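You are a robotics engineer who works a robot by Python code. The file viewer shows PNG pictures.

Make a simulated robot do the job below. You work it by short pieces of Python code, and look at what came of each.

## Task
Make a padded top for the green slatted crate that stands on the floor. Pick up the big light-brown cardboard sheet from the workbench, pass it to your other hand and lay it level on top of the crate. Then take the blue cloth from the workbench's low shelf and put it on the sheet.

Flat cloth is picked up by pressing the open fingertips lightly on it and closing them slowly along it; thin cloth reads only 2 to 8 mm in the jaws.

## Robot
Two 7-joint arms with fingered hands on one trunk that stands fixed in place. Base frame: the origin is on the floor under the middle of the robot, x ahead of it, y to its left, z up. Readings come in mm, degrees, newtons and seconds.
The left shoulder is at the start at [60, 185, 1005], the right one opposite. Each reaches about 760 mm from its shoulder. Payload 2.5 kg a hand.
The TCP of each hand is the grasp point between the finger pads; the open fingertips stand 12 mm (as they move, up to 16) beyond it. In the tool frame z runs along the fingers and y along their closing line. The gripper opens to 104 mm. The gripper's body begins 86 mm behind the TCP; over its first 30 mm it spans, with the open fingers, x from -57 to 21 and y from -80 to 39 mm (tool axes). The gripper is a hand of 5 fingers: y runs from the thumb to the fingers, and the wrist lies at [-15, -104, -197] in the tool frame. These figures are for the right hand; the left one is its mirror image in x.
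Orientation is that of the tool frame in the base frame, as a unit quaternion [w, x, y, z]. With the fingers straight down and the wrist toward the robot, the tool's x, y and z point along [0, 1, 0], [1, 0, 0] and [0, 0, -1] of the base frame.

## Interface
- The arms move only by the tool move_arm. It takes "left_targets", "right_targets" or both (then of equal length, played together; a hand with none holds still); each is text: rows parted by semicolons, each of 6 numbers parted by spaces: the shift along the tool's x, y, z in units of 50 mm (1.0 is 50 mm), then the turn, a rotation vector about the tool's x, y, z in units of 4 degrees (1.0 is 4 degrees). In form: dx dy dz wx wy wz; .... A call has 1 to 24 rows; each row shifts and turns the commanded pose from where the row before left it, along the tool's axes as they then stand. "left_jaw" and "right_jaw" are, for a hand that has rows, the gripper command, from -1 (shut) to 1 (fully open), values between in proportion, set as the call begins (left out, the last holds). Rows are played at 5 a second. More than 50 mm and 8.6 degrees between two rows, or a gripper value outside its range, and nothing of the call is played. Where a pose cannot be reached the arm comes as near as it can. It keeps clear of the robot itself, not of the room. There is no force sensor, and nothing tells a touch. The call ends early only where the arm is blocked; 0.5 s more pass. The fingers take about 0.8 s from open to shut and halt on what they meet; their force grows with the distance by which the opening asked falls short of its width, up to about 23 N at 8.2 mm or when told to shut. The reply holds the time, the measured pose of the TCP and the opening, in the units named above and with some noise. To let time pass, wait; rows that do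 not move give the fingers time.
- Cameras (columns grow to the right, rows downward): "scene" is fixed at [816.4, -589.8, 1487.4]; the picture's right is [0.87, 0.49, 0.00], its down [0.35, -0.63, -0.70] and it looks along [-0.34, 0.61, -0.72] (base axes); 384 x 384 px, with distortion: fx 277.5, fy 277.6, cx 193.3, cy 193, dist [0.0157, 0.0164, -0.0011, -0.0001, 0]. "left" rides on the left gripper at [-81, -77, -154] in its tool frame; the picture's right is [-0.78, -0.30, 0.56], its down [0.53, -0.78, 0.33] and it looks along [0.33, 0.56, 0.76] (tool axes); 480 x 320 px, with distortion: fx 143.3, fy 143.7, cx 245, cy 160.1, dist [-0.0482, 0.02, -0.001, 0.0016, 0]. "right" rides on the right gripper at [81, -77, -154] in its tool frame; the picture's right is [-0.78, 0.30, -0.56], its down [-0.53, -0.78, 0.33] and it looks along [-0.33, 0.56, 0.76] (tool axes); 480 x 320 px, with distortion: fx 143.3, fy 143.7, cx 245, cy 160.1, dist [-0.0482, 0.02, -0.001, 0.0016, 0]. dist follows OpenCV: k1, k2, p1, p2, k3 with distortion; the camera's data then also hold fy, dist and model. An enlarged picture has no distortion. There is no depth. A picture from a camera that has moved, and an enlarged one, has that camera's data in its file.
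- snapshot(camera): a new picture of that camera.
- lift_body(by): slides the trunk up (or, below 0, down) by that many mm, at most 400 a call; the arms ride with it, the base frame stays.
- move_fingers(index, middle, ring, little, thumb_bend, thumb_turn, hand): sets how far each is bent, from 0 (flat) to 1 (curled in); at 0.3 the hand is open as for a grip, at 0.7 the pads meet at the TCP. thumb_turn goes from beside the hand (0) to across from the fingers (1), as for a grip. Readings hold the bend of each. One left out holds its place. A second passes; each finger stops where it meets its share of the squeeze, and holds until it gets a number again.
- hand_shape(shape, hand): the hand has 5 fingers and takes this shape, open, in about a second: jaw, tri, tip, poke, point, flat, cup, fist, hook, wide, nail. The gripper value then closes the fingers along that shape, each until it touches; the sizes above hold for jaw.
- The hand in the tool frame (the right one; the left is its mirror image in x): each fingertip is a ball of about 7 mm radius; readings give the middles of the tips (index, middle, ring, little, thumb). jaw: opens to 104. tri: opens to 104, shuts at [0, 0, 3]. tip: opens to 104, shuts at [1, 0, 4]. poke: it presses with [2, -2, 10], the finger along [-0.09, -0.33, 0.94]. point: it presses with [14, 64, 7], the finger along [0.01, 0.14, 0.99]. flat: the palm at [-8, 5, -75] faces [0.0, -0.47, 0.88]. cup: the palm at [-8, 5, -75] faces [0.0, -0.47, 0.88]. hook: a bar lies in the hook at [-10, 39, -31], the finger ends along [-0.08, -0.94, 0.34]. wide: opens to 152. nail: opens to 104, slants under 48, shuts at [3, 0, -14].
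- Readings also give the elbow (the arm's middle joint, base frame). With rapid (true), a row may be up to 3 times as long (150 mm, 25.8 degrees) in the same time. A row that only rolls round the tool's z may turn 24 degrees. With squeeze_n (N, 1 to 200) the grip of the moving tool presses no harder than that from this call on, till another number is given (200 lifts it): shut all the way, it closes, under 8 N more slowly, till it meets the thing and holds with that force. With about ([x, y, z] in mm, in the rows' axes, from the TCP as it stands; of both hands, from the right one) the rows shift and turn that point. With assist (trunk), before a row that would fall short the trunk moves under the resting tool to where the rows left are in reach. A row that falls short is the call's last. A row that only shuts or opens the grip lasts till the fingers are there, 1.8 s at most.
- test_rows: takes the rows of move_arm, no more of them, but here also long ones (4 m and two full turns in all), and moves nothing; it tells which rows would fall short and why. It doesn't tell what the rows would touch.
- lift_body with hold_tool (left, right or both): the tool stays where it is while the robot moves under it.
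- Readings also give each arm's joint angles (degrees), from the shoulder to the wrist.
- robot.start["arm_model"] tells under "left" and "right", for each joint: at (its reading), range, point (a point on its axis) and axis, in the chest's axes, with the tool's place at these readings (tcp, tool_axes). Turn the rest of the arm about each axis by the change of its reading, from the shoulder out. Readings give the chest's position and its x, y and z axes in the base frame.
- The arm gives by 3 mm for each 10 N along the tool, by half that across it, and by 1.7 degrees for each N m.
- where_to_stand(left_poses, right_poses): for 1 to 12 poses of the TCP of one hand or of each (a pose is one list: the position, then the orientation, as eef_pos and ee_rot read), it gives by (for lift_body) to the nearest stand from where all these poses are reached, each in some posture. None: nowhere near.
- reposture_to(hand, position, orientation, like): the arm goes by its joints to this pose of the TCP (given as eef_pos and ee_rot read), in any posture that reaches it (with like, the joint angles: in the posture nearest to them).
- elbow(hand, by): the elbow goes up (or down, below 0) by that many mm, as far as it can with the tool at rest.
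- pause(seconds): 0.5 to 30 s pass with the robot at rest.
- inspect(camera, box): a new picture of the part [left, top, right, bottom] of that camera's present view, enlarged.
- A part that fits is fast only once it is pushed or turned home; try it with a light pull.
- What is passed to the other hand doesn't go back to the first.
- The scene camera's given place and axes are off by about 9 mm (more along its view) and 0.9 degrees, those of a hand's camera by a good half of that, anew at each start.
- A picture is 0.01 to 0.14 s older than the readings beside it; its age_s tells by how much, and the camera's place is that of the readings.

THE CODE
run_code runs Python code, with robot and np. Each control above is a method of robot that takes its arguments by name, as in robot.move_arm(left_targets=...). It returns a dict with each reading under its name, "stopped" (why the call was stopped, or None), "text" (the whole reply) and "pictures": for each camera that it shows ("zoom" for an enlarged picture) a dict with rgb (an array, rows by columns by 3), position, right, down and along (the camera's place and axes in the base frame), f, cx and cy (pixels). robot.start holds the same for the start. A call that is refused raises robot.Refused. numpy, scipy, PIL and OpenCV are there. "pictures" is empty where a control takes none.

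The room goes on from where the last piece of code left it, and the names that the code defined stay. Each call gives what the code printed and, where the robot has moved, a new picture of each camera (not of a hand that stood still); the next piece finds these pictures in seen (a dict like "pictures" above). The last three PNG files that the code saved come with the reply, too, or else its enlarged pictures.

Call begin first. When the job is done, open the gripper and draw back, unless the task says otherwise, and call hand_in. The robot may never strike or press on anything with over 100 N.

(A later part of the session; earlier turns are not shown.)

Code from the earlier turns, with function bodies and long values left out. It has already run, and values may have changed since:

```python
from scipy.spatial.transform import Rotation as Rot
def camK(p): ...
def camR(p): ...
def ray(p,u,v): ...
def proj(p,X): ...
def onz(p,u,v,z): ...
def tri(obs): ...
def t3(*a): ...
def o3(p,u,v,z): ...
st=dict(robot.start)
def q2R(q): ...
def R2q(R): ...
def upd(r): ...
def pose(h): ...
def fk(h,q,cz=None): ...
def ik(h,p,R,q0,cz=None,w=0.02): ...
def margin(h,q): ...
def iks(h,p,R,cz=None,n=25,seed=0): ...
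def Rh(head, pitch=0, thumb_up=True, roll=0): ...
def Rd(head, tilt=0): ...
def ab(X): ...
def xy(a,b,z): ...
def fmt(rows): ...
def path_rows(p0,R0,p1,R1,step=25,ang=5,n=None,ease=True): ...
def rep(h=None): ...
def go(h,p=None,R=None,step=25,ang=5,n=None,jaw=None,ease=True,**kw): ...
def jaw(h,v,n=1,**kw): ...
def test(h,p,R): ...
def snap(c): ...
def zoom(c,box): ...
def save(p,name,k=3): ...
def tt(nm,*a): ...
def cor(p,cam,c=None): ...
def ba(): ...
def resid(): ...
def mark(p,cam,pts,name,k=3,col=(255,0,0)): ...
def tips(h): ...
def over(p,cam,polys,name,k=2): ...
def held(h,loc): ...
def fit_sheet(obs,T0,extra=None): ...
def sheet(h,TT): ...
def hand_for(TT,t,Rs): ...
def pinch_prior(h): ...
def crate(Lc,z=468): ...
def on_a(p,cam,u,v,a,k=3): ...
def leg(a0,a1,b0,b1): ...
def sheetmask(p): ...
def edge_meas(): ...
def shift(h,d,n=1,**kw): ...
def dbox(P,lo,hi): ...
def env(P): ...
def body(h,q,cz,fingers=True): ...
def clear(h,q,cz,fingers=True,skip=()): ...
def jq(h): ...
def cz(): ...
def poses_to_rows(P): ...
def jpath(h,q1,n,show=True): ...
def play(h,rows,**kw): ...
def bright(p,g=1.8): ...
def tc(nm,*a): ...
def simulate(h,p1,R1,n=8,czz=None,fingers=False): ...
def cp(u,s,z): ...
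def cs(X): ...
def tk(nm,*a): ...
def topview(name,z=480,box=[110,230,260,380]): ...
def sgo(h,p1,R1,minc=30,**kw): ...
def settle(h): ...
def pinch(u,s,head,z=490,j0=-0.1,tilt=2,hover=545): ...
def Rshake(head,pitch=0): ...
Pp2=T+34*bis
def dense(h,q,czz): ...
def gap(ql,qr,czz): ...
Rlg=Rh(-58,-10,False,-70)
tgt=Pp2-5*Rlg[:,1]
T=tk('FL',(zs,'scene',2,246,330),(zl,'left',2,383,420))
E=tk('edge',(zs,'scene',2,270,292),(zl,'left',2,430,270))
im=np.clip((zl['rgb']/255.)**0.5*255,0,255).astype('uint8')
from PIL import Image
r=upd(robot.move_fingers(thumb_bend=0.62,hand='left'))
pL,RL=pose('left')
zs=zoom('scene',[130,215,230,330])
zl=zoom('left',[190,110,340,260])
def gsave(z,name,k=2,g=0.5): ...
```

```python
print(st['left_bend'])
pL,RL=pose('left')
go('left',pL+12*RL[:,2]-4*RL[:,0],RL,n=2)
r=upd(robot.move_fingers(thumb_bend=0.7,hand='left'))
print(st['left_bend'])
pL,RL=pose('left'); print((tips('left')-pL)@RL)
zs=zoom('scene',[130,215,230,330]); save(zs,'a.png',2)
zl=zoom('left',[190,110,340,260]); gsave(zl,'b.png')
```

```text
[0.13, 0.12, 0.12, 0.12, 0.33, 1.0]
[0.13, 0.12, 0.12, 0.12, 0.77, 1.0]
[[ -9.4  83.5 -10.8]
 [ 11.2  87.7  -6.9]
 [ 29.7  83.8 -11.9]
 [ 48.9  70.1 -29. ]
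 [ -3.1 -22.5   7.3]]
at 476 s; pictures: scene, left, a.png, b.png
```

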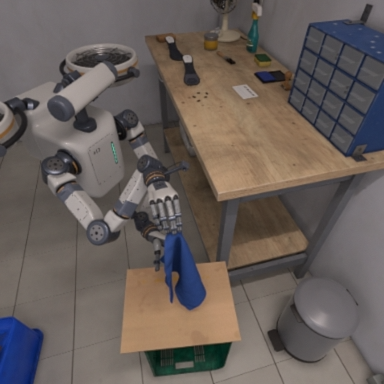

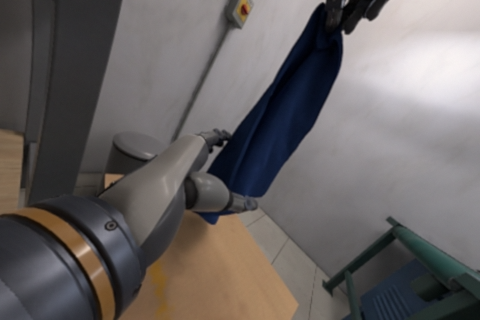

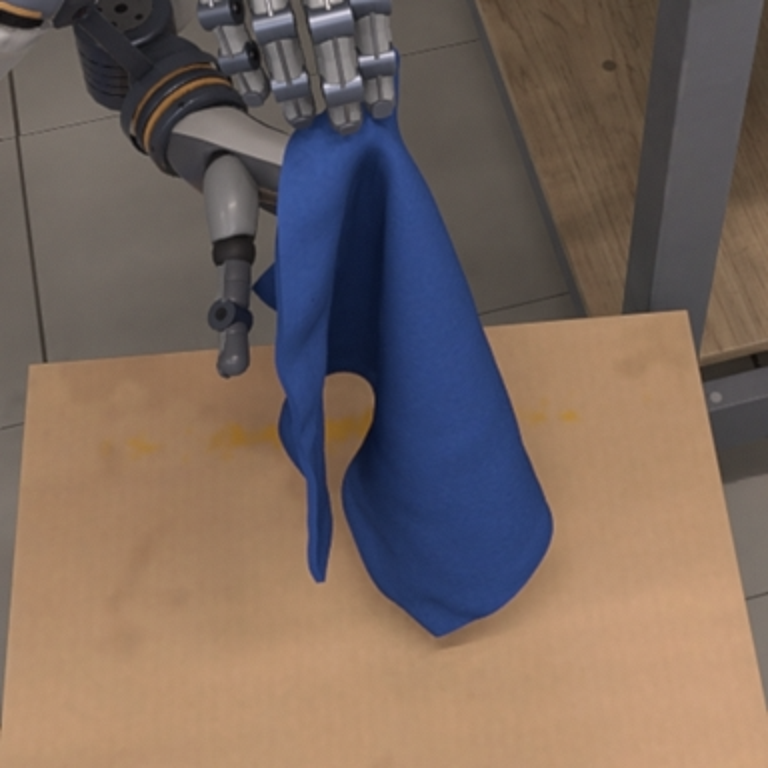

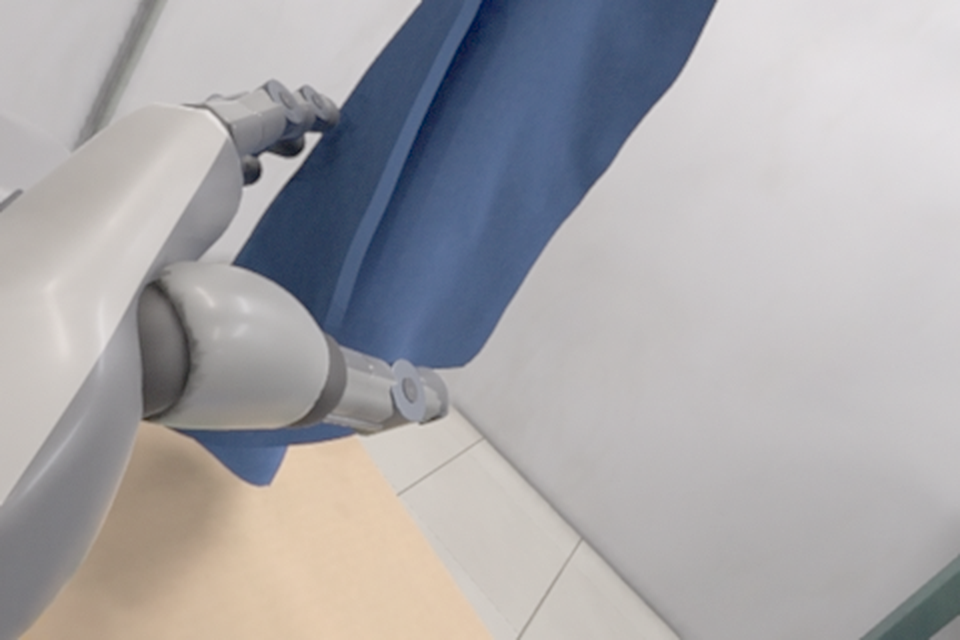

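```python
for v in (0.3,0.45,0.58):
    r=upd(robot.move_fingers(index=v,middle=v,ring=v,little=v,hand='left'))
pL,RL=pose('left'); print((tips('left')-pL)@RL)
zs=zoom('scene',[130,215,230,330]); save(zs,'a.png',2)
zl=zoom('left',[190,110,340,260]); gsave(zl,'b.png')
```

```text
[[ -6.6  25.4   4.1]
 [ 11.4  23.5   3.5]
 [ 27.1  24.8  -0.2]
 [ 42.8  30.1 -10.5]
 [ -4.5  -9.    3.5]]
at 481 s; pictures: scene, left, a.png, b.png
```

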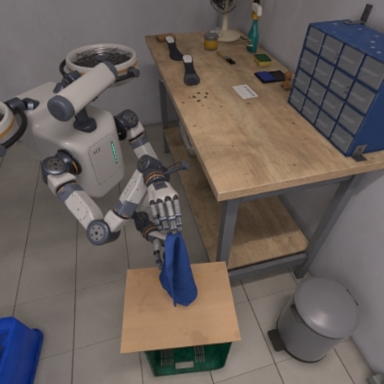

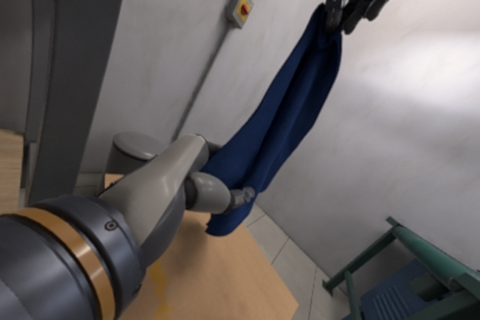

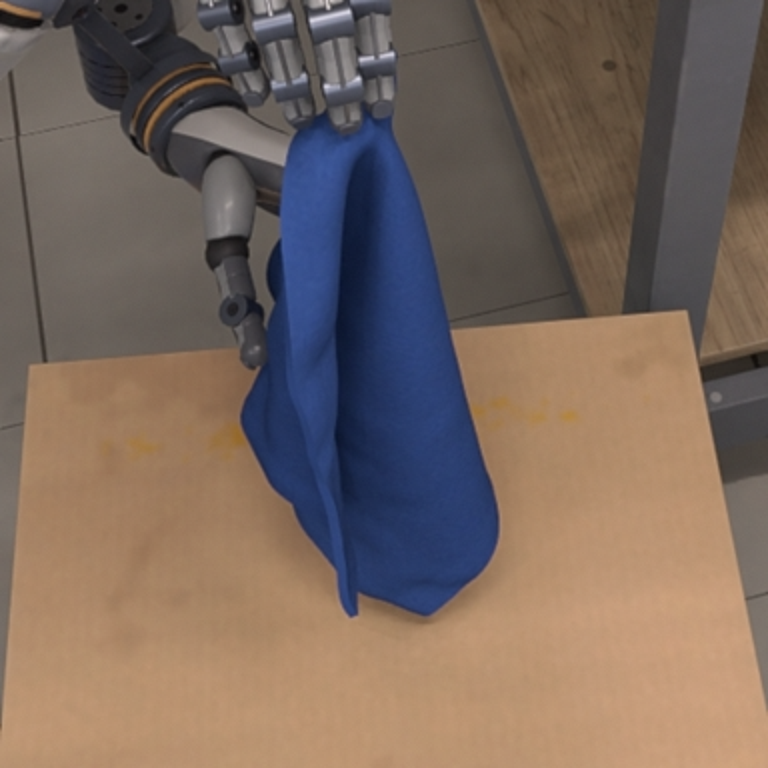

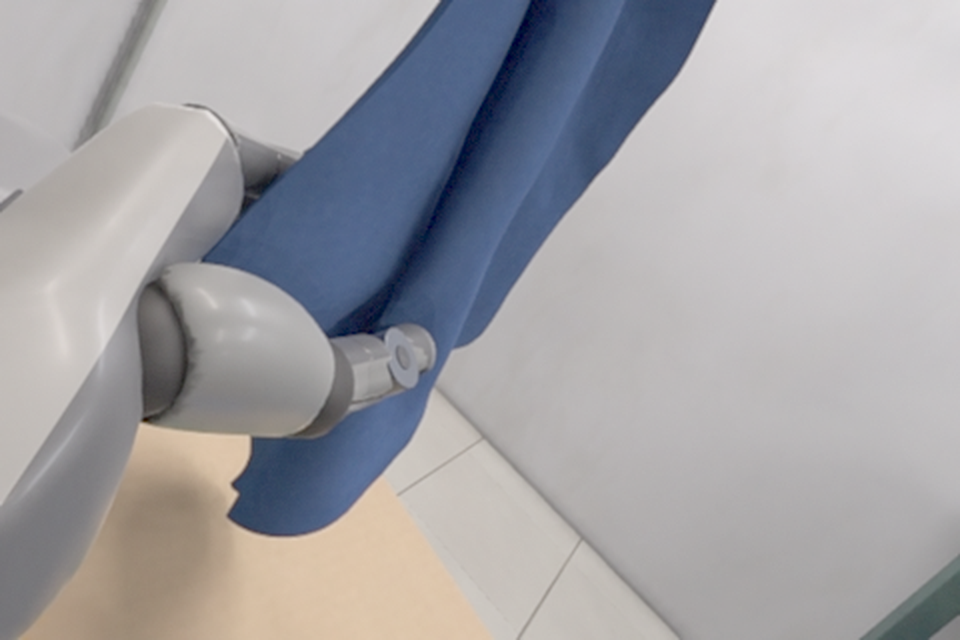

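```python
def rayp(p,cam,k,u,v):
    c=cor(p,cam)
    d=np.array(c['along'])+np.array(c['right'])*((u/k-c['cx'])/c['f'])+np.array(c['down'])*((v/k-c['cy'])/c['f'])
    return np.array(c['position']),d
for uv in ((440,0),(300,160),(203,260),(250,440),(330,335)):
    o,d=rayp(zl,'left',2,*uv); o=RL.T@(o-pL); d=RL.T@d
    print(uv,[ (o+d*(yy-o[1])/d[1]).round(0) for yy in (5,15,25)])
for uv in ((268,270),(280,245),(272,298)):
    o,d=rayp(zs,'scene',2,*uv); o=RL.T@(o-pL); d=RL.T@d
    print('s',uv,[ (o+d*(xx-o[0])/d[0]).round(0) for xx in (-10,10,30)])
print('right pinch in tool',RL.T@(pose('right')[0]-pL))
```

```text
(440, 0) [array([-77.,   5., -85.]), array([-76.,  15., -77.]), array([-75.,  25., -68.])]
(300, 160) [array([-34.,   5., -76.]), array([-28.,  15., -66.]), array([-22.,  25., -56.])]
(203, 260) [array([  4.,   5., -69.]), array([ 14.,  15., -59.]), array([ 25.,  25., -48.])]
(250, 440) [array([99.,  5., 37.]), array([121.,  15.,  60.]), array([143.,  25.,  83.])]
(330, 335) [array([18.,  5., -4.]), array([30., 15., 14.]), array([43., 25., 32.])]
s (268, 270) [array([-10.,  -5., -32.]), array([ 10., -14., -41.]), array([ 30., -23., -50.])]
s (280, 245) [array([-10.,   1., -45.]), array([ 10.,  -8., -54.]), array([ 30., -16., -63.])]
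s (272, 298) [array([-10.,  -3., -17.]), array([ 10., -12., -26.]), array([ 30., -20., -34.])]
right pinch in tool [-204.4  126.9  -18.1]
at 481 s; pictures: none, as the robot has not moved
```

```python
go('left',pL-28*RL[:,2]+2*RL[:,0],RL,n=4)
pL,RL=pose('left'); print((tips('left')-pL)@RL)
zs=zoom('scene',[130,215,230,330]); save(zs,'a.png',2)
zl=zoom('left',[190,110,340,260]); gsave(zl,'b.png')
```

```text
[[ -6.6  25.4   4.1]
 [ 11.4  23.5   3.5]
 [ 27.1  24.8  -0.2]
 [ 42.5  27.  -13.3]
 [ -4.5  -9.    3.5]]
at 483 s; pictures: scene, left, a.png, b.png
```

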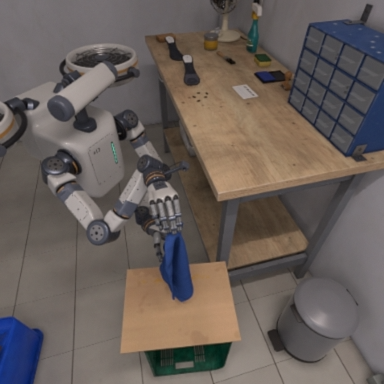

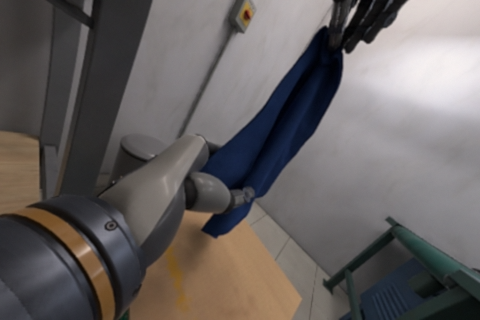

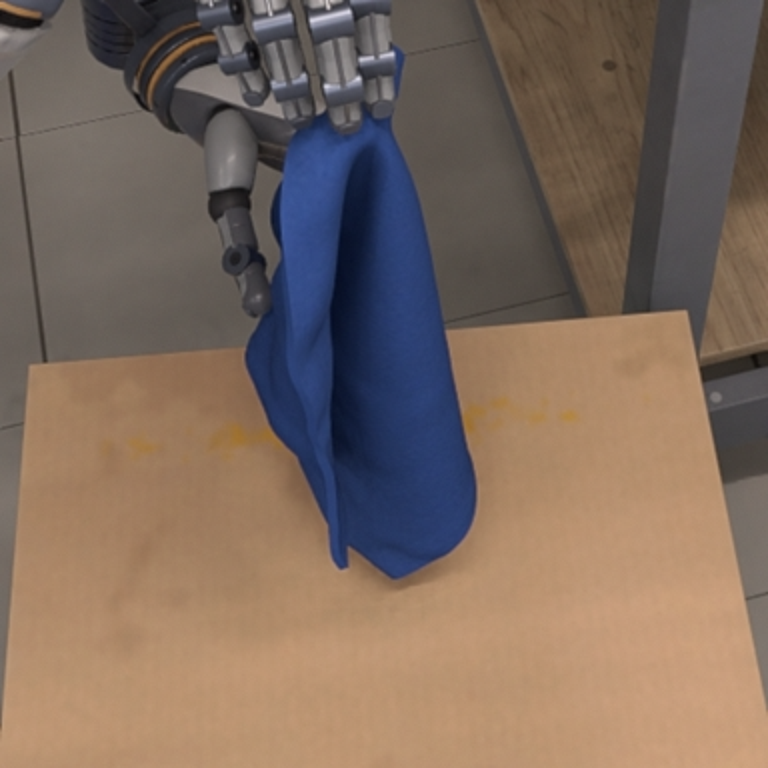

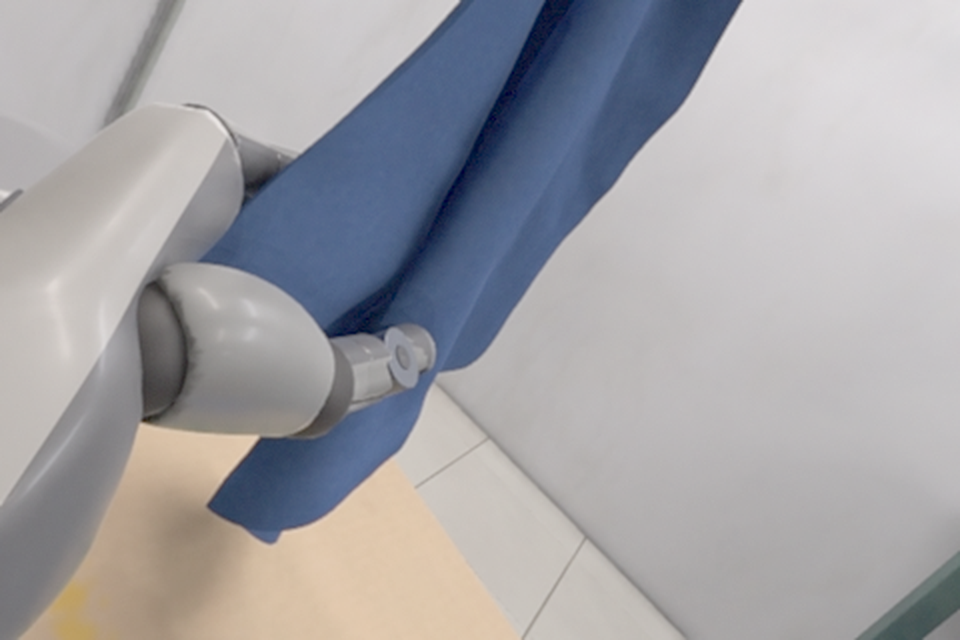

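```python
go('left',pL+5*RL[:,2],RL,n=1)
r=upd(robot.move_fingers(thumb_bend=0.5,hand='left'))
r=upd(robot.pause(seconds=0.7))
pL,RL=pose('left'); print((tips('left')-pL)@RL, st['left_bend'])
zs=zoom('scene',[130,215,230,330]); save(zs,'a.png',2)
zl=zoom('left',[190,110,340,260]); gsave(zl,'b.png')
```

```text
[[ -6.9  24.    4.2]
 [ 11.4  23.5   3.5]
 [ 27.1  24.8  -0.2]
 [ 42.5  27.  -13.3]
 [ -2.9 -34.2   3.3]] [0.57, 0.57, 0.57, 0.57, 0.52, 0.99]
at 486 s; pictures: scene, left, a.png, b.png
```

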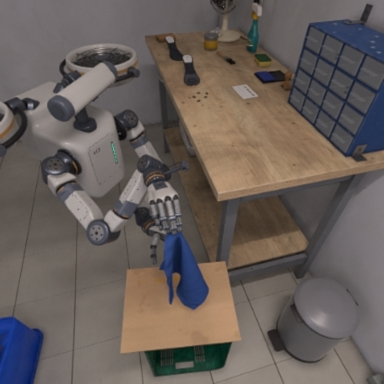

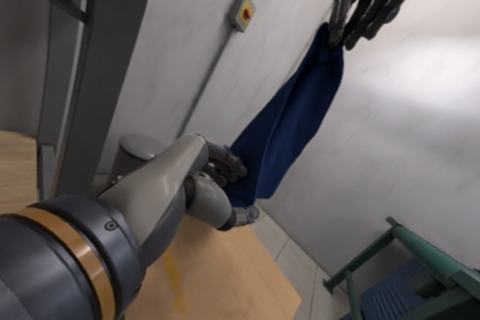

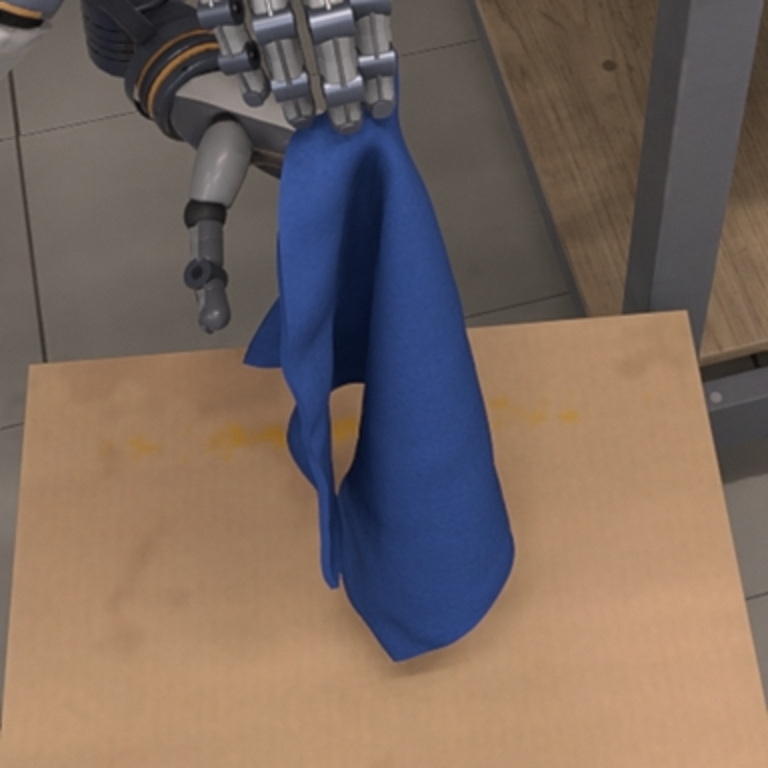

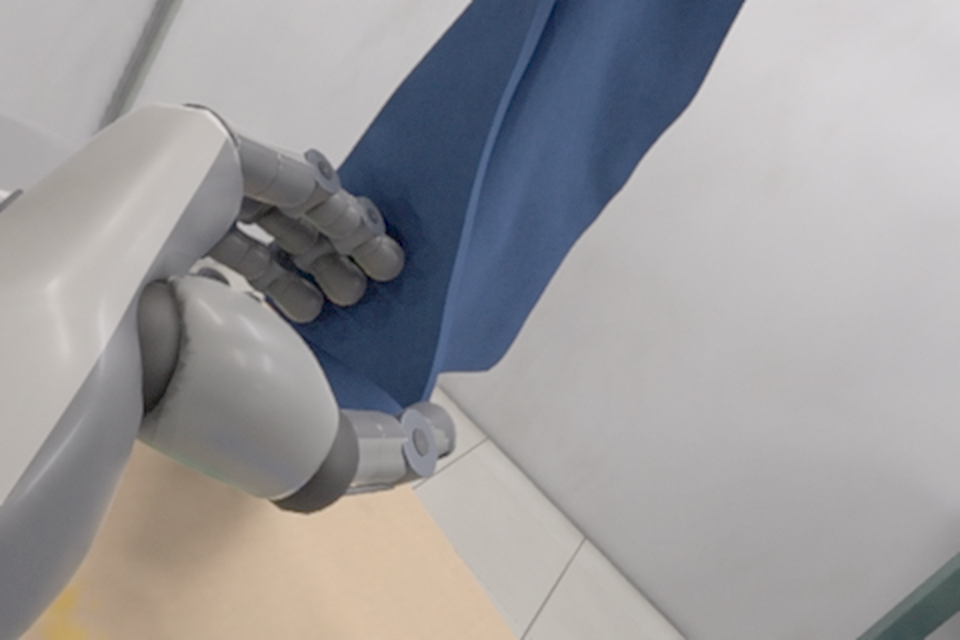

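```python
pL,RL=pose('left')
sgo('left',pL-45*RL[:,2],RL,jaw=0.7,step=20)
pR,RR=pose('right')
tipoff=np.array([470,-196,643])-np.array([559,-202,891])
res=[]
for czz in (860,910,950):
  for hd,tilt in ((-60,50),(-70,50),(-65,38),(-75,38),(-80,28)):
    for P in ((590,-235,900),(600,-270,900),(590,-235,935),(570,-260,900),(620,-260,920)):
        P=np.array(P,float);R=Rd(hd,tilt)
        q,e=ik('right',P,R,jq('right'),czz)
        if e>1: continue
        c=clear('right',q,czz,False)
        if c[0]<30: continue
        T=P+Rot.from_euler('z',hd+40,degrees=True).apply(tipoff)
        best=None
        for lh in (-45,-55,-65):
            Rl=Rh(lh,-12,False,-70)
            ql,el=ik('left',T+np.array([np.cos(np.radians(hd+50)),np.sin(np.radians(hd+50)),0.45])*30,Rl,jq('left'),czz)
            g=gap(ql,q,czz)
            if el<1 and g[0]>20 and margin('left',ql)>3:
                best=(lh,g,round(margin('left',ql)));break
        print(czz,hd,tilt,P,'m',round(margin('right',q)),c,best)
```

```text
left at [ -39.9 -111.5  666.5] w 88.7 q [ 31.1  11.  -73.2 100.1 -54.6 -52.2 150.5] (112, 'handle', 'upper')
860 -60 50 [ 600. -270.  900.] m 10 (34, 'top', 'cam') (-55, (25, 'cam', 'fore'), 11)
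860 -60 50 [ 590. -235.  935.] m 6 (48, 'top', 'cam') (-65, (34, 'cam', 'fore'), 23)
860 -60 50 [ 570. -260.  900.] m 3 (40, 'top', 'cam') (-65, (34, 'cam', 'fore'), 16)
860 -60 50 [ 620. -260.  920.] m 13 (41, 'top', 'cam') (-55, (31, 'cam', 'fore'), 12)
860 -70 50 [ 600. -270.  900.] m 6 (37, 'top', 'cam') (-55, (30, 'cam', 'upper'), 12)
860 -70 50 [ 590. -235.  935.] m 3 (47, 'top', 'cam') (-65, (40, 'cam', 'fore'), 22)
860 -70 50 [ 620. -260.  920.] m 10 (37, 'top', 'fore') (-45, (39, 'cam', 'upper'), 6)
860 -65 38 [ 590. -235.  900.] m 1 (47, 'top', 'cam') (-45, (24, 'cam', 'upper'), 13)
860 -65 38 [ 600. -270.  900.] m 5 (64, 'top', 'cam') (-45, (28, 'cam', 'upper'), 4)
860 -65 38 [ 590. -235.  935.] m 2 (81, 'top', 'cam') (-55, (29, 'cam', 'upper'), 20)
860 -65 38 [ 570. -260.  900.] m 1 (60, 'top', 'cam') (-65, (24, 'cam', 'upper'), 16)
860 -65 38 [ 620. -260.  920.] m 10 (80, 'top', 'cam') (-45, (48, 'cam', 'upper'), 5)
860 -75 38 [ 590. -235.  900.] m 1 (52, 'top', 'fore') (-45, (48, 'cam', 'upper'), 14)
860 -75 38 [ 600. -270.  900.] m 4 (63, 'top', 'fore') (-45, (56, 'cam', 'upper'), 5)
860 -75 38 [ 590. -235.  935.] m 2 (83, 'top', 'fore') (-45, (50, 'cam', 'upper'), 14)
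860 -75 38 [ 570. -260.  900.] m 1 (61, 'top', 'cam') (-65, (27, 'cam', 'upper'), 16)
860 -75 38 [ 620. -260.  920.] m 13 (68, 'top', 'fore') (-45, (105, 'cam', 'upper'), 7)
860 -80 28 [ 590. -235.  900.] m 2 (80, 'top', 'fore') (-45, (107, 'cam', 'upper'), 14)
860 -80 28 [ 600. -270.  900.] m 7 (88, 'top', 'fore') (-45, (119, 'cam', 'upper'), 6)
860 -80 28 [ 570. -260.  900.] m 1 (95, 'top', 'cam') (-45, (54, 'cam', 'upper'), 10)
910 -60 50 [ 600. -270.  900.] m 10 (34, 'top', 'cam') None
910 -60 50 [ 590. -235.  935.] m 5 (49, 'top', 'cam') (-55, (32, 'cam', 'fore'), 14)
910 -60 50 [ 570. -260.  900.] m 4 (40, 'top', 'cam') (-55, (34, 'cam', 'fore'), 5)
910 -60 50 [ 620. -260.  920.] m 13 (41, 'top', 'cam') None
910 -70 50 [ 600. -270.  900.] m 5 (37, 'top', 'cam') None
910 -70 50 [ 590. -235.  935.] m 2 (47, 'top', 'cam') (-45, (22, 'cam', 'upper'), 13)
910 -70 50 [ 620. -260.  920.] m 9 (37, 'top', 'fore') None
910 -65 38 [ 590. -235.  900.] m 1 (47, 'top', 'cam') (-45, (40, 'cam', 'upper'), 5)
910 -65 38 [ 600. -270.  900.] m 5 (64, 'top', 'cam') None
910 -65 38 [ 590. -235.  935.] m 1 (81, 'top', 'cam') (-45, (28, 'cam', 'upper'), 12)
910 -65 38 [ 570. -260.  900.] m 1 (60, 'top', 'cam') (-55, (24, 'cam', 'upper'), 5)
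910 -65 38 [ 620. -260.  920.] m 9 (80, 'top', 'cam') None
910 -75 38 [ 590. -235.  900.] m 1 (52, 'top', 'fore') (-45, (56, 'cam', 'upper'), 5)
910 -75 38 [ 600. -270.  900.] m 3 (63, 'top', 'fore') None
910 -75 38 [ 590. -235.  935.] m 1 (83, 'top', 'fore') (-45, (49, 'cam', 'upper'), 14)
910 -75 38 [ 570. -260.  900.] m 1 (61, 'top', 'cam') (-45, (25, 'cam', 'upper'), 5)
910 -75 38 [ 620. -260.  920.] m 9 (68, 'top', 'fore') None
910 -80 28 [ 590. -235.  900.] m 1 (80, 'top', 'fore') (-45, (95, 'cam', 'upper'), 5)
910 -80 28 [ 600. -270.  900.] m 3 (88, 'top', 'fore') None
910 -80 28 [ 590. -235.  935.] m 1 (112, 'top', 'fore') (-45, (101, 'cam', 'upper'), 14)
910 -80 28 [ 570. -260.  900.] m 1 (95, 'top', 'cam') (-45, (58, 'cam', 'upper'), 5)
950 -60 50 [ 600. -270.  900.] m 11 (34, 'top', 'cam') None
950 -60 50 [ 590. -235.  935.] m 5 (49, 'top', 'cam') (-45, (29, 'cam', 'upper'), 4)
950 -60 50 [ 570. -260.  900.] m 5 (40, 'top', 'cam') None
950 -60 50 [ 620. -260.  920.] m 13 (41, 'top', 'cam') None
950 -70 50 [ 600. -270.  900.] m 6 (37, 'top', 'cam') None
950 -70 50 [ 590. -235.  935.] m 1 (47, 'top', 'cam') (-45, (39, 'cam', 'upper'), 4)
950 -70 50 [ 620. -260.  920.] m 9 (37, 'top', 'fore') None
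950 -65 38 [ 590. -235.  900.] m 2 (47, 'top', 'cam') None
950 -65 38 [ 600. -270.  900.] m 6 (64, 'top', 'cam') None
950 -65 38 [ 590. -235.  935.] m 1 (81, 'top', 'cam') (-45, (42, 'cam', 'upper'), 4)
950 -65 38 [ 570. -260.  900.] m 1 (60, 'top', 'cam') None
950 -65 38 [ 620. -260.  920.] m 9 (80, 'top', 'cam') None
950 -75 38 [ 590. -235.  900.] m 1 (52, 'top', 'fore') None
950 -75 38 [ 600. -270.  900.] m 3 (63, 'top', 'fore') None
950 -75 38 [ 590. -235.  935.] m 1 (83, 'top', 'fore') (-45, (58, 'cam', 'upper'), 4)
950 -75 38 [ 570. -260.  900.] m 1 (61, 'top', 'cam') None
950 -75 38 [ 620. -260.  920.] m 8 (68, 'top', 'fore') None
950 -80 28 [ 590. -235.  900.] m 1 (80, 'top', 'fore') None
950 -80 28 [ 600. -270.  900.] m 2 (88, 'top', 'fore') None
950 -80 28 [ 590. -235.  935.] m 1 (111, 'top', 'fore') (-45, (96, 'cam', 'upper'), 4)
950 -80 28 [ 570. -260.  900.] m 1 (95, 'top', 'cam') None
950 -80 28 [ 620. -260.  920.] m 10 (98, 'top', 'fore') None
at 491 s; pictures: scene, left
```

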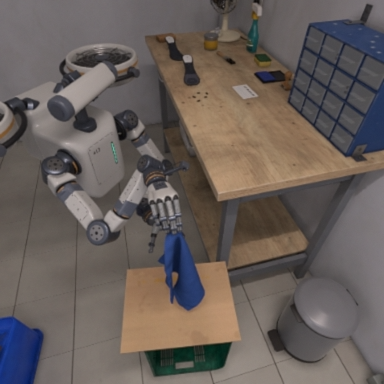

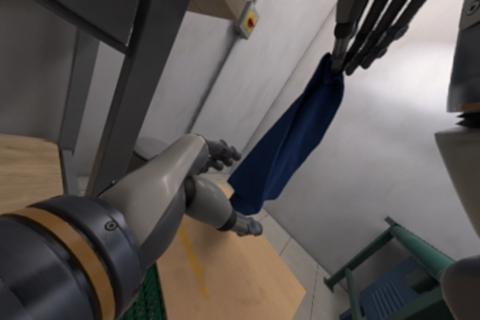

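```python
P=np.array([617,-257,920.])
simulate('right',P,Rd(-55,38))
sgo('right',P,Rd(-55,38),minc=45,step=14,ang=3)
simulate('right',P,Rd(-78,36))
sgo('right',P,Rd(-78,36),minc=45,step=14,ang=3)
r=upd(robot.pause(seconds=0.8))
print(gap(jq('left'),jq('right'),cz()))
rep()
pR,RR=pose('right'); print((tips('right')-pR)@RR)
zs=zoom('scene',[140,215,250,335]); save(zs,'a.png',2)
zl=zoom('left',[190,110,340,260]); gsave(zl,'b.png')
```

```text
sim ((53, 'top', 'cam'), np.float64(0.0), 7) maxerr 0.0 minmargin 7 q [  81.9    8.3  -34.4   68.1  -29.3 -104.1   47.6]
right at [ 23.4  57.7 920.2] w 0.0 q [  81.6    8.1  -33.6   68.8  -29.9 -104.2   46.7] (76, 'top', 'cam')
sim ((72, 'top', 'fore'), np.float64(4.7), 7) maxerr 4.7 minmargin 7 q [103.9 -10.6 -34.9   8.7 -36.2 -99.   71.7]
right at [ 23.3  60.5 918.8] w 0.0 q [104.9 -11.2 -33.1   6.6 -37.7 -97.4  71.7] (72, 'top', 'fore')
(120, 'cam', 'upper')
left p [ 466.4 -153.7  666.3] z [0.523, -0.834, -0.175] y [0.83, 0.451, 0.329] w 88.7 q [ 31.2  11.  -73.1 100.3 -54.3 -52.2 150.2] elb [202.5, 217.2, 632.5]
right p [ 616.8 -258.2  918.6] z [0.145, -0.576, -0.805] y [0.187, -0.783, 0.594] w 0.0 q [104.9 -11.2 -33.1   6.7 -37.7 -97.4  71.7] elb [309.7, -122.8, 941.7]
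chest 858.8 stopped None t 500.6
[[  3.1   8.    4.2]
 [-10.7  11.    6.4]
 [-27.4  -0.6   1.7]
 [-41.6   2.4 -11.8]
 [ -7.6  -2.5   1.3]]
at 501 s; pictures: scene, right, a.png, b.png
```

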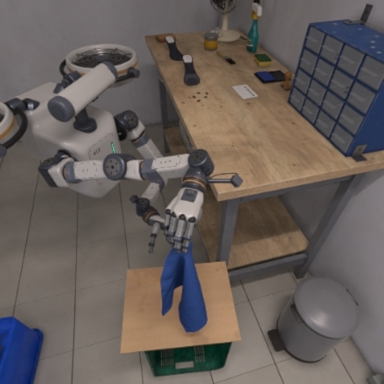

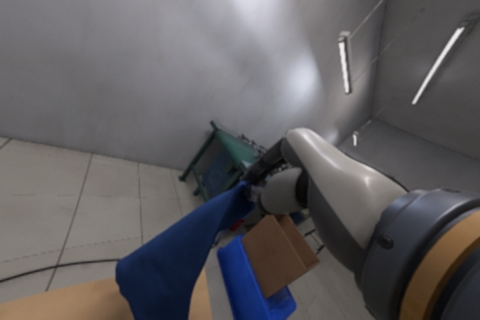

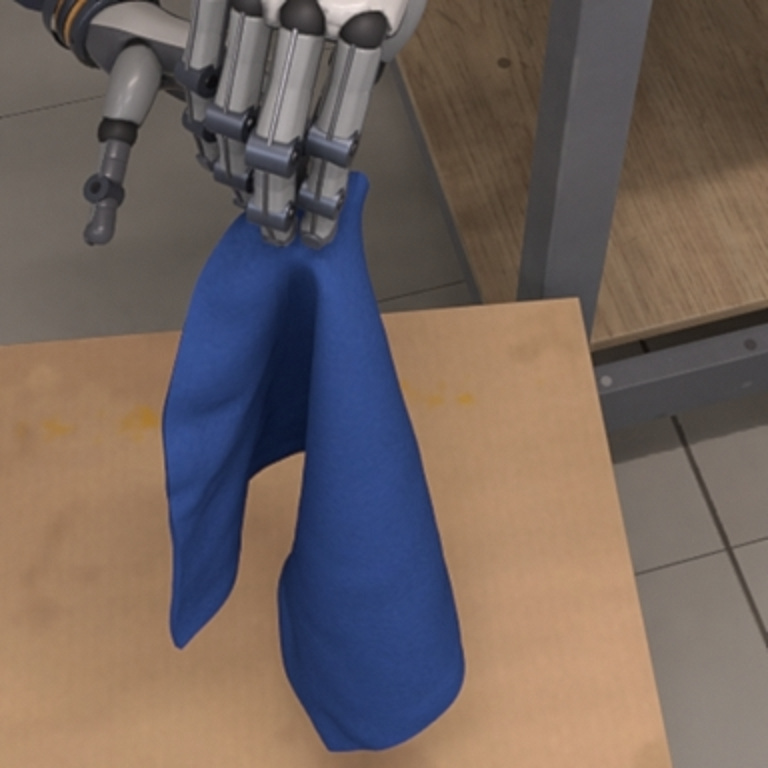

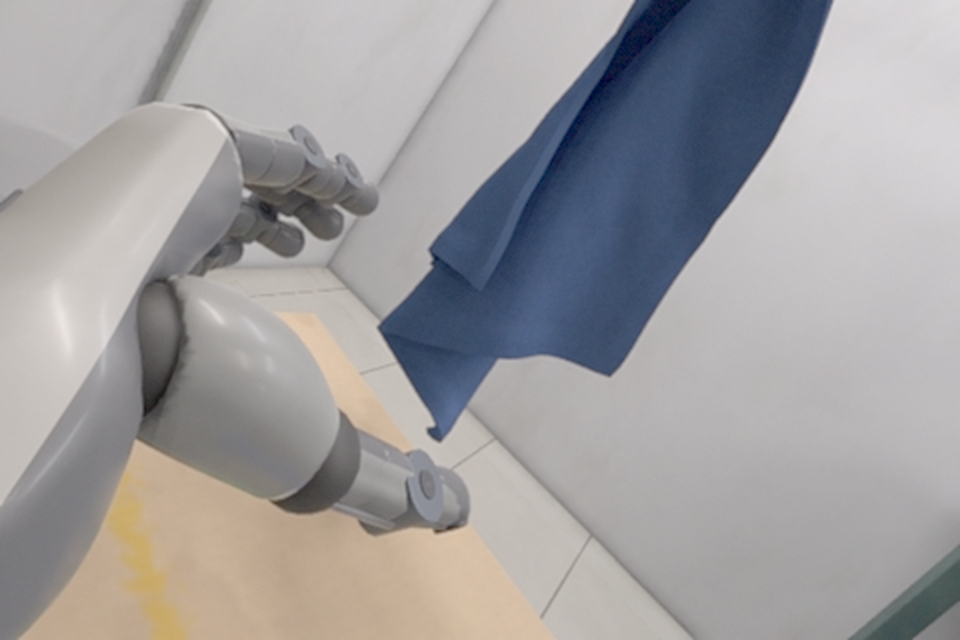

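```python
zl1=zl
o,d=rayp(zl1,'left',2,482,290);d/=np.linalg.norm(d)
for t in (200,220,240,260,280,300): X=o+d*t; print(t,X,round(np.linalg.norm(X-pR)),round(np.linalg.norm((X-pR)[:2])))
Rlg=Rh(-45,-12,False,-72)
sgo('left',np.array([500,-135,690.]),Rlg,step=15)
print(gap(jq('left'),jq('right'),cz()))
zl=zoom('left',[190,110,340,260]); gsave(zl,'b.png')
zs=zoom('scene',[140,215,250,335]); save(zs,'a.png',2)
```

```text
200 [ 470.9 -178.2  690.9] 282 166
220 [ 487.7 -187.4  685.2] 276 147
240 [ 504.6 -196.5  679.5] 271 128
260 [ 521.4 -205.6  673.8] 268 109
280 [ 538.3 -214.8  668.1] 266 90
300 [ 555.2 -223.9  662.5] 266 71
left at [  -1.5 -109.1  692. ] w 88.7 q [ 32.4   4.3 -68.6  98.9 -50.9 -64.9 141.6] (123, 'handle', 'upper')
(92, 'cam', 'upper')
at 502 s; pictures: scene, left, b.png, a.png
```

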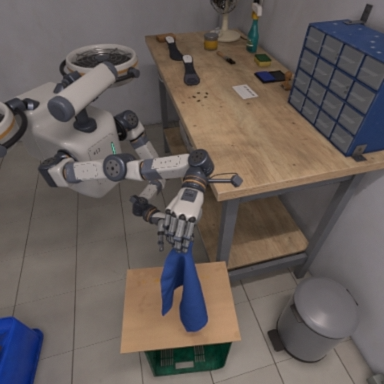

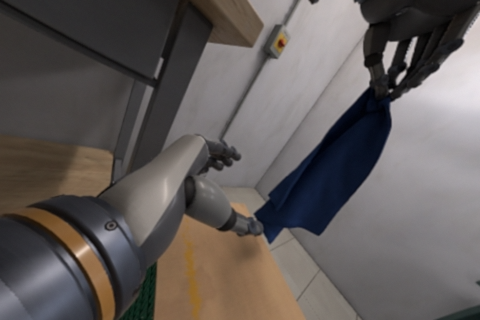

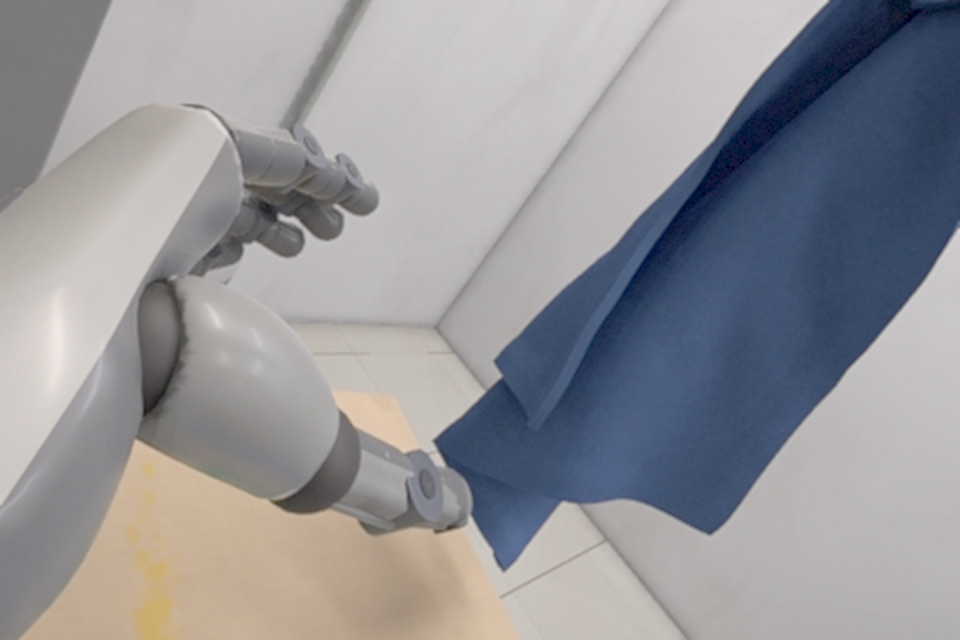

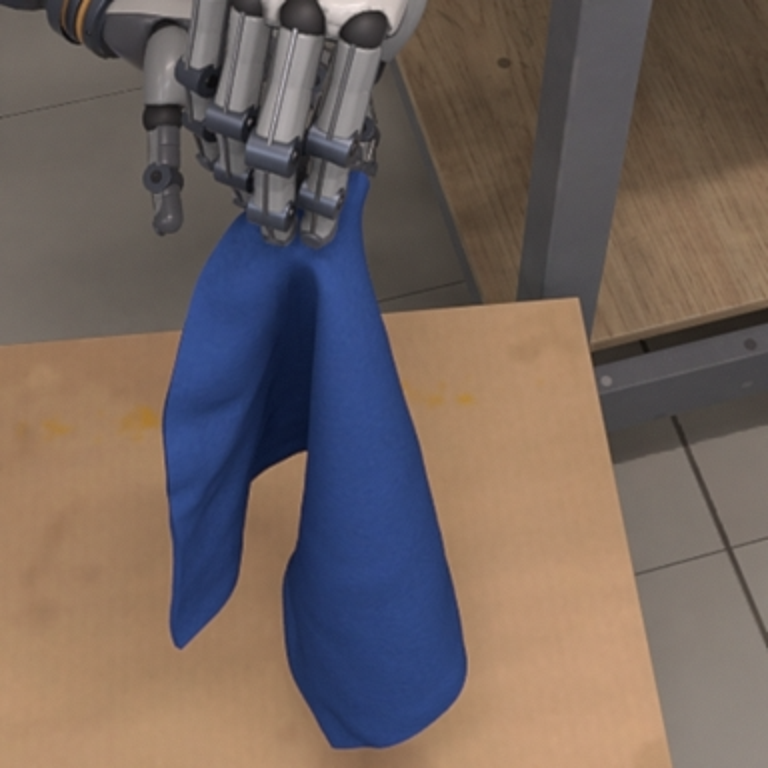

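```python
T=tk('FL',(zl1,'left',2,481,290),(zl,'left',2,535,430))
W=tk('wingend',(zl1,'left',2,430,249),(zl,'left',2,495,360))
F=tk('innerfold',(zl1,'left',2,379,328),(zl,'left',2,434,441))
B=tk('BR',(zl1,'left',2,611,376),(zl,'left',2,711,534),(zs,'scene',2,180,647))
pL,RL=pose('left')
for X in (T,W,F,B): print(RL.T@(X-pL))
print('heading',np.degrees(np.arctan2(*(W-T)[[1,0]])))
```

```text
FL [ 531.5 -210.9  670.2] us [-19.4 -27.2 670.2] err [0.5 0.5]
wingend [ 606.1 -209.2  652.7] us [ 42.7  14.1 652.7] err [0.1 0.1]
innerfold [ 594.2 -205.7  600.4] us [ 34.9   4.4 600.4] err [0.1 0.1]
BR [ 585.5 -345.2  641.7] us [-52.  113.8 641.7] err [0.5 0.1 0.4]
[ -5.4 -32.1  80.2]
[ 17.6  17.1 134.4]
[ 66.4  -5.5 134.7]
[-23.5 -86.  216.4]
heading 1.2651208694602438
at 502 s; pictures: none, as the robot has not moved
```

```python
Pp3=np.array([561,-213,686.])
for hd in (-45,-40,-35): simulate('left',Pp3,Rh(hd,-12,False,-72),n=3)
Rlg=Rh(-43,-12,False,-72)
sgo('left',Pp3-40*Rlg[:,2]+2*Rlg[:,1],Rlg,step=15,jaw=0.55)
sgo('left',Pp3,Rlg,step=12)
pL,RL=pose('left'); print(RL.T@(T-pL))
zl=zoom('left',[190,110,340,260]); gsave(zl,'b.png')
```

```text
sim ((127, 'handle', 'upper'), np.float64(0.0), 21) maxerr 0.0 minmargin 8 q [ 42.5 -14.6 -67.6  65.  -54.  -57.1 153. ]
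sim ((131, 'handle', 'upper'), np.float64(0.0), 20) maxerr 0.0 minmargin 4 q [ 42.5 -18.7 -67.6  60.5 -56.5 -62.2 154.4]
sim ((134, 'handle', 'upper'), np.float64(0.0), 19) maxerr 0.0 minmargin 1 q [ 46.5 -22.  -73.1  54.7 -52.6 -70.  158.5]
left at [ -2.7 -46.1 694.8] w 81.1 q [ 44.2  -7.  -74.8  79.7 -46.8 -68.6 150.5] (117, 'handle', 'upper')
left at [  5.2  -7.8 685.4] w 81.1 q [ 52.9 -13.6 -81.9  63.6 -41.6 -67.5 161.1] (110, 'handle', 'upper')
[ 12.7 -25.1 -20.6]
at 506 s; pictures: scene, left, b.png
```

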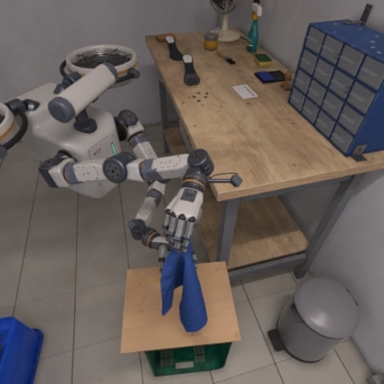

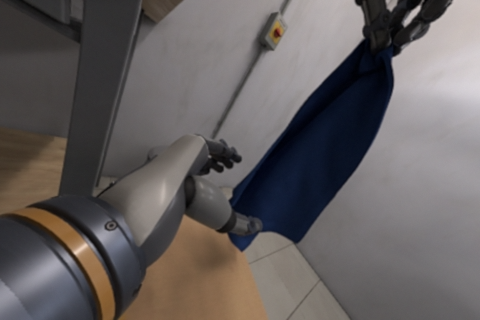

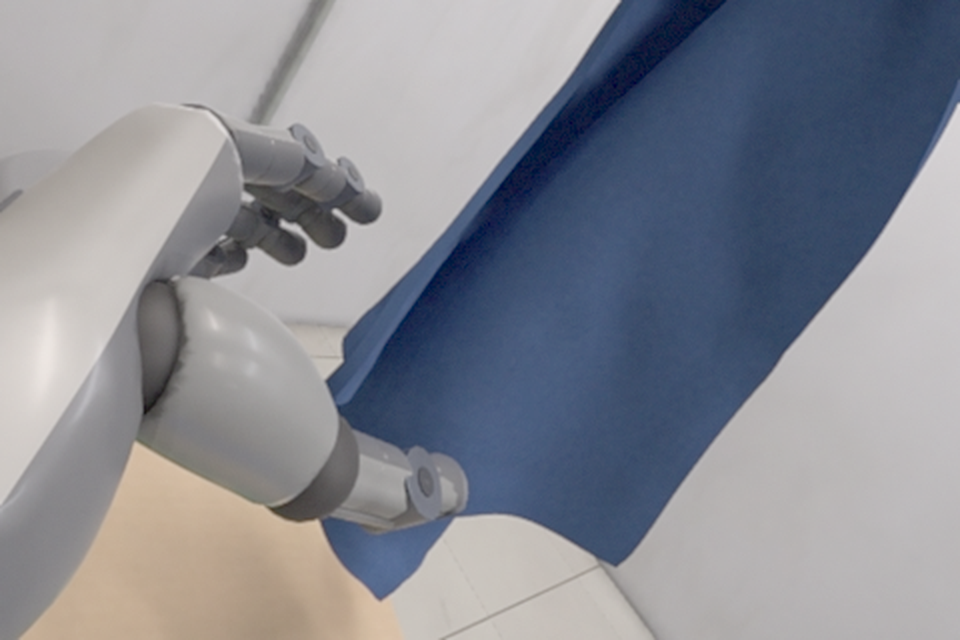

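```python
jaw('left',-0.2,n=3)
jaw('left',-0.7,n=3)
jaw('left',-1,n=4)
pL,RL=pose('left'); print((tips('left')-pL)@RL, st['left_width'])
zl=zoom('left',[190,110,340,260]); gsave(zl,'b.png')
zs=zoom('scene',[140,215,250,335]); save(zs,'a.png',2)
```

```text
[[ -9.    8.1   3.8]
 [ 11.2   5.8   1.6]
 [ 28.2   4.4  -0.1]
 [ 42.3   5.4 -11.5]
 [ -0.9  -3.3   1. ]] 3.3
at 511 s; pictures: scene, left, b.png, a.png
```

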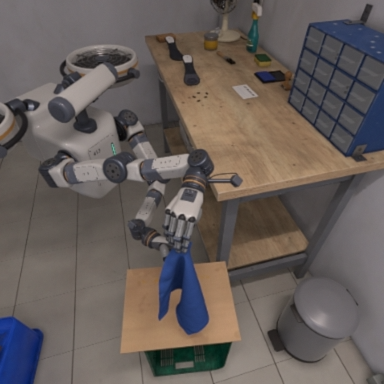

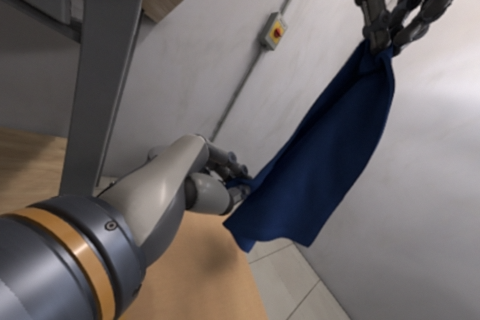

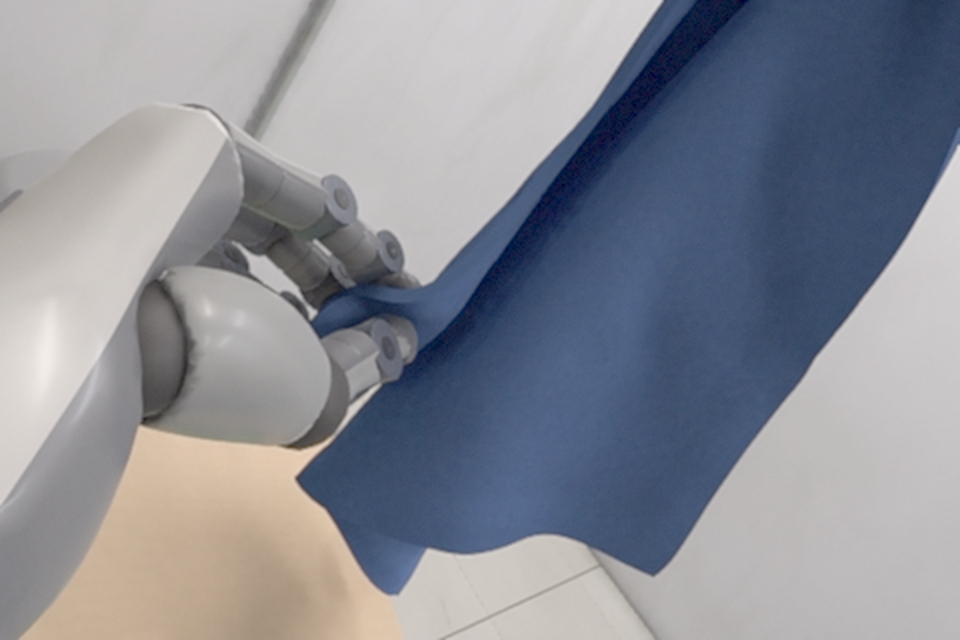

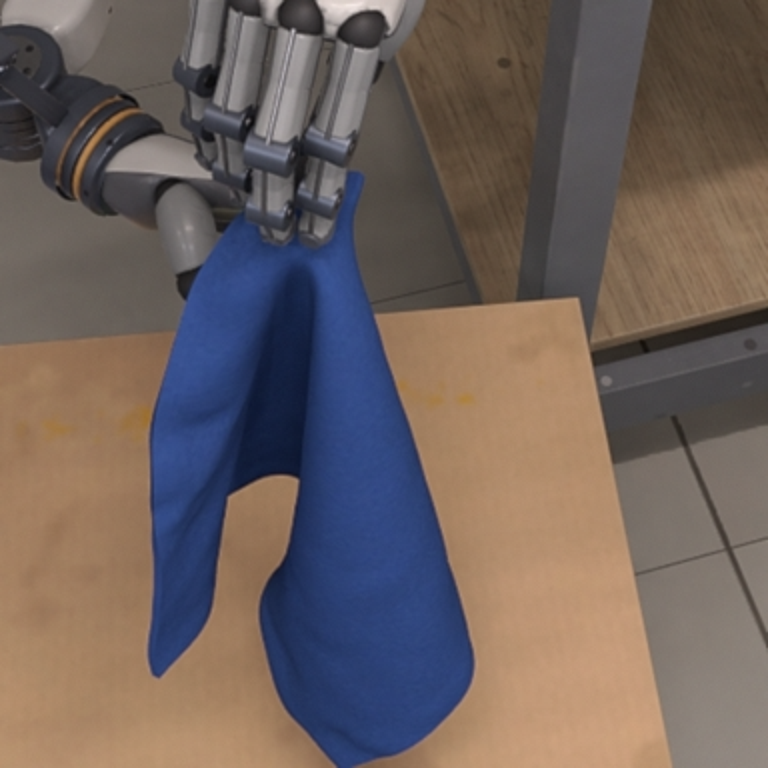

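```python
from scipy.spatial.transform import Slerp
def interp(p0,R0,p1,R1,s):
    return np.array(p0)+(np.array(p1)-p0)*s, R0@Rot.from_rotvec(Rot.from_matrix(R0.T@R1).as_rotvec()*s).as_matrix()
def sim2(W,czz=None,n=4,start=None,quiet=False):
    czz=czz or cz()
    cur={h:pose(h) for h in('left','right')} if start is None else dict(start[0]); q={h:jq(h) for h in('left','right')} if start is None else dict(start[1])
    for w in W:
        log={'left':[],'right':[]};g=[];dist=[]
        for s in np.linspace(0,1,n+1)[1:]:
            P={}
            for h,(p1,R1) in zip(('left','right'),w):
                p,R=interp(*cur[h],p1,R1,s);P[h]=p
                q[h],e=ik(h,p,R,q[h],czz);log[h].append((clear(h,q[h],czz,False),round(e,1),round(margin(h,q[h]))))
            g.append(gap(q['left'],q['right'],czz));dist.append(np.linalg.norm(P['left']-P['right']))
        cur={'left':w[0],'right':w[1]}
        if not quiet:
          for h in log: print('  ',h,cs(cur[h][0]).round(),min(o[0] for o in log[h]),'err',max(o[1] for o in log[h]),'m',min(o[2] for o in log[h]),q[h].round())
          print('gap',min(g),'dist',round(max(dist)))
    return cur,q
def rows2(W,step=18,ang=4):
    cur=[pose('left'),pose('right')];PL=[cur[0]];PR=[cur[1]]
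    for w in W:
        n=int(np.ceil(max(max(np.linalg.norm(w[i][0]-cur[i][0])/step,np.degrees(Rot.from_matrix(cur[i][1].T@w[i][1]).magnitude())/ang) for i in(0,1))))
        for s in np.linspace(0,1,max(n,1)+1)[1:]:
            PL.append(interp(*cur[0],*w[0],s));PR.append(interp(*cur[1],*w[1],s))
        cur=list(w)
    return poses_to_rows(PL),poses_to_rows(PR)
def go2(W,step=18,ang=4,dry=False):
    a,b=rows2(W,step,ang)
    if len(a)>24: raise RuntimeError('too many rows %d'%len(a))
    t=robot.test_rows(left_targets=fmt(a),right_targets=fmt(b))['text']
    if dry or 'fall short' in t: print(t[:700]); 
    if dry: return
    if 'fall short' in t: raise RuntimeError('not moved')
    r=upd(robot.move_arm(left_targets=fmt(a),right_targets=fmt(b)))
    print('stopped',r['stopped'],'L',cs(pose('left')[0]),st['left_width'],'R',cs(pose('right')[0]),st['right_width'],'d',round(np.linalg.norm(pose('left')[0]-pose('right')[0])),gap(jq('left'),jq('right'),cz()))
W1=((cp(5,-60,718),Rh(-45,-22,False,-70)),(cp(30,105,878),Rd(-45,42)))
W2=((cp(20,-112,785),Rh(-42,-35,False,-62)),(cp(30,118,805),Rd(-10,48)))
W3=((cp(105,-118,780),Rh(-35,-35,False,-50)),(cp(105,116,780),Rd(10,48)))
W4=((cp(-20,-122,650),Rh(-40,-38,False,-30)),(cp(-20,113,650),Rd(22,40)))
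W5=((cp(-165,-126,520),Rd(-50,48)),(cp(-165,110,520),Rd(35,30)))
print(Rh(-50,-42,False,0).round(2)); print(Rd(-50,48).round(2))
_=sim2([W1,W2,W3,W4,W5])
```

```text
[[ 0.8  0.4  0.5]
 [ 0.6 -0.5 -0.6]
 [ 0.   0.7 -0.7]]
[[ 0.8  0.4  0.5]
 [ 0.6 -0.5 -0.6]
 [ 0.   0.7 -0.7]]
   left [  5. -60. 718.] (60, 'handle', 'upper') err 0.0 m 13 [ 56.  -1. -78.  91. -25. -76. 138.]
   right [ 30. 105. 878.] (64, 'top', 'fore') err 63.4 m 1 [103.  -6. -11.   3. -52. -71.  60.]
gap (53, 'cam', 'upper') dist 234
   left [  20. -112.  785.] (0, 'handle', 'upper') err 0.0 m 24 [ 67.   6. -70. 108.  -4. -91. 115.]
   right [ 30. 118. 805.] (83, 'top', 'fore') err 121.2 m 1 [ 99.  18.  35.   3.  -8. -41. -29.]
gap (18, 'cam', 'upper') dist 231
   left [ 105. -118.  780.] (-32, 'handle', 'upper') err 0.0 m 28 [ 69.  16. -72. 102.  -5. -76. 111.]
   right [105. 116. 780.] (189, 'top', 'cam') err 107.4 m 1 [ 88.  18.  59.   3.  20. -40. -78.]
gap (109, 'cam', 'upper') dist 234
   left [ -20. -122.  650.] (-20, 'handle', 'upper') err 0.0 m 36 [ 57.  15. -93. 107. -29. -70. 113.]
   right [-20. 113. 650.] (165, 'sheet', 'th') err 63.0 m 1 [ 71.  32.  65.   3.  28. -68. -96.]
gap (137, 'cam', 'upper') dist 235
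   left [-165. -126.  520.] (34, 'handle', 'upper') err 0.0 m 29 [  52.    6. -115.   92.  -52.  -54.  113.]
   right [-165.  110.  520.] (51, 'sheet', 'th') err 52.4 m 1 [  52.   43.   67.    3.   32.  -83. -111.]
gap (147, 'cam', 'upper') dist 236
at 511 s; pictures: none, as the robot has not moved
```

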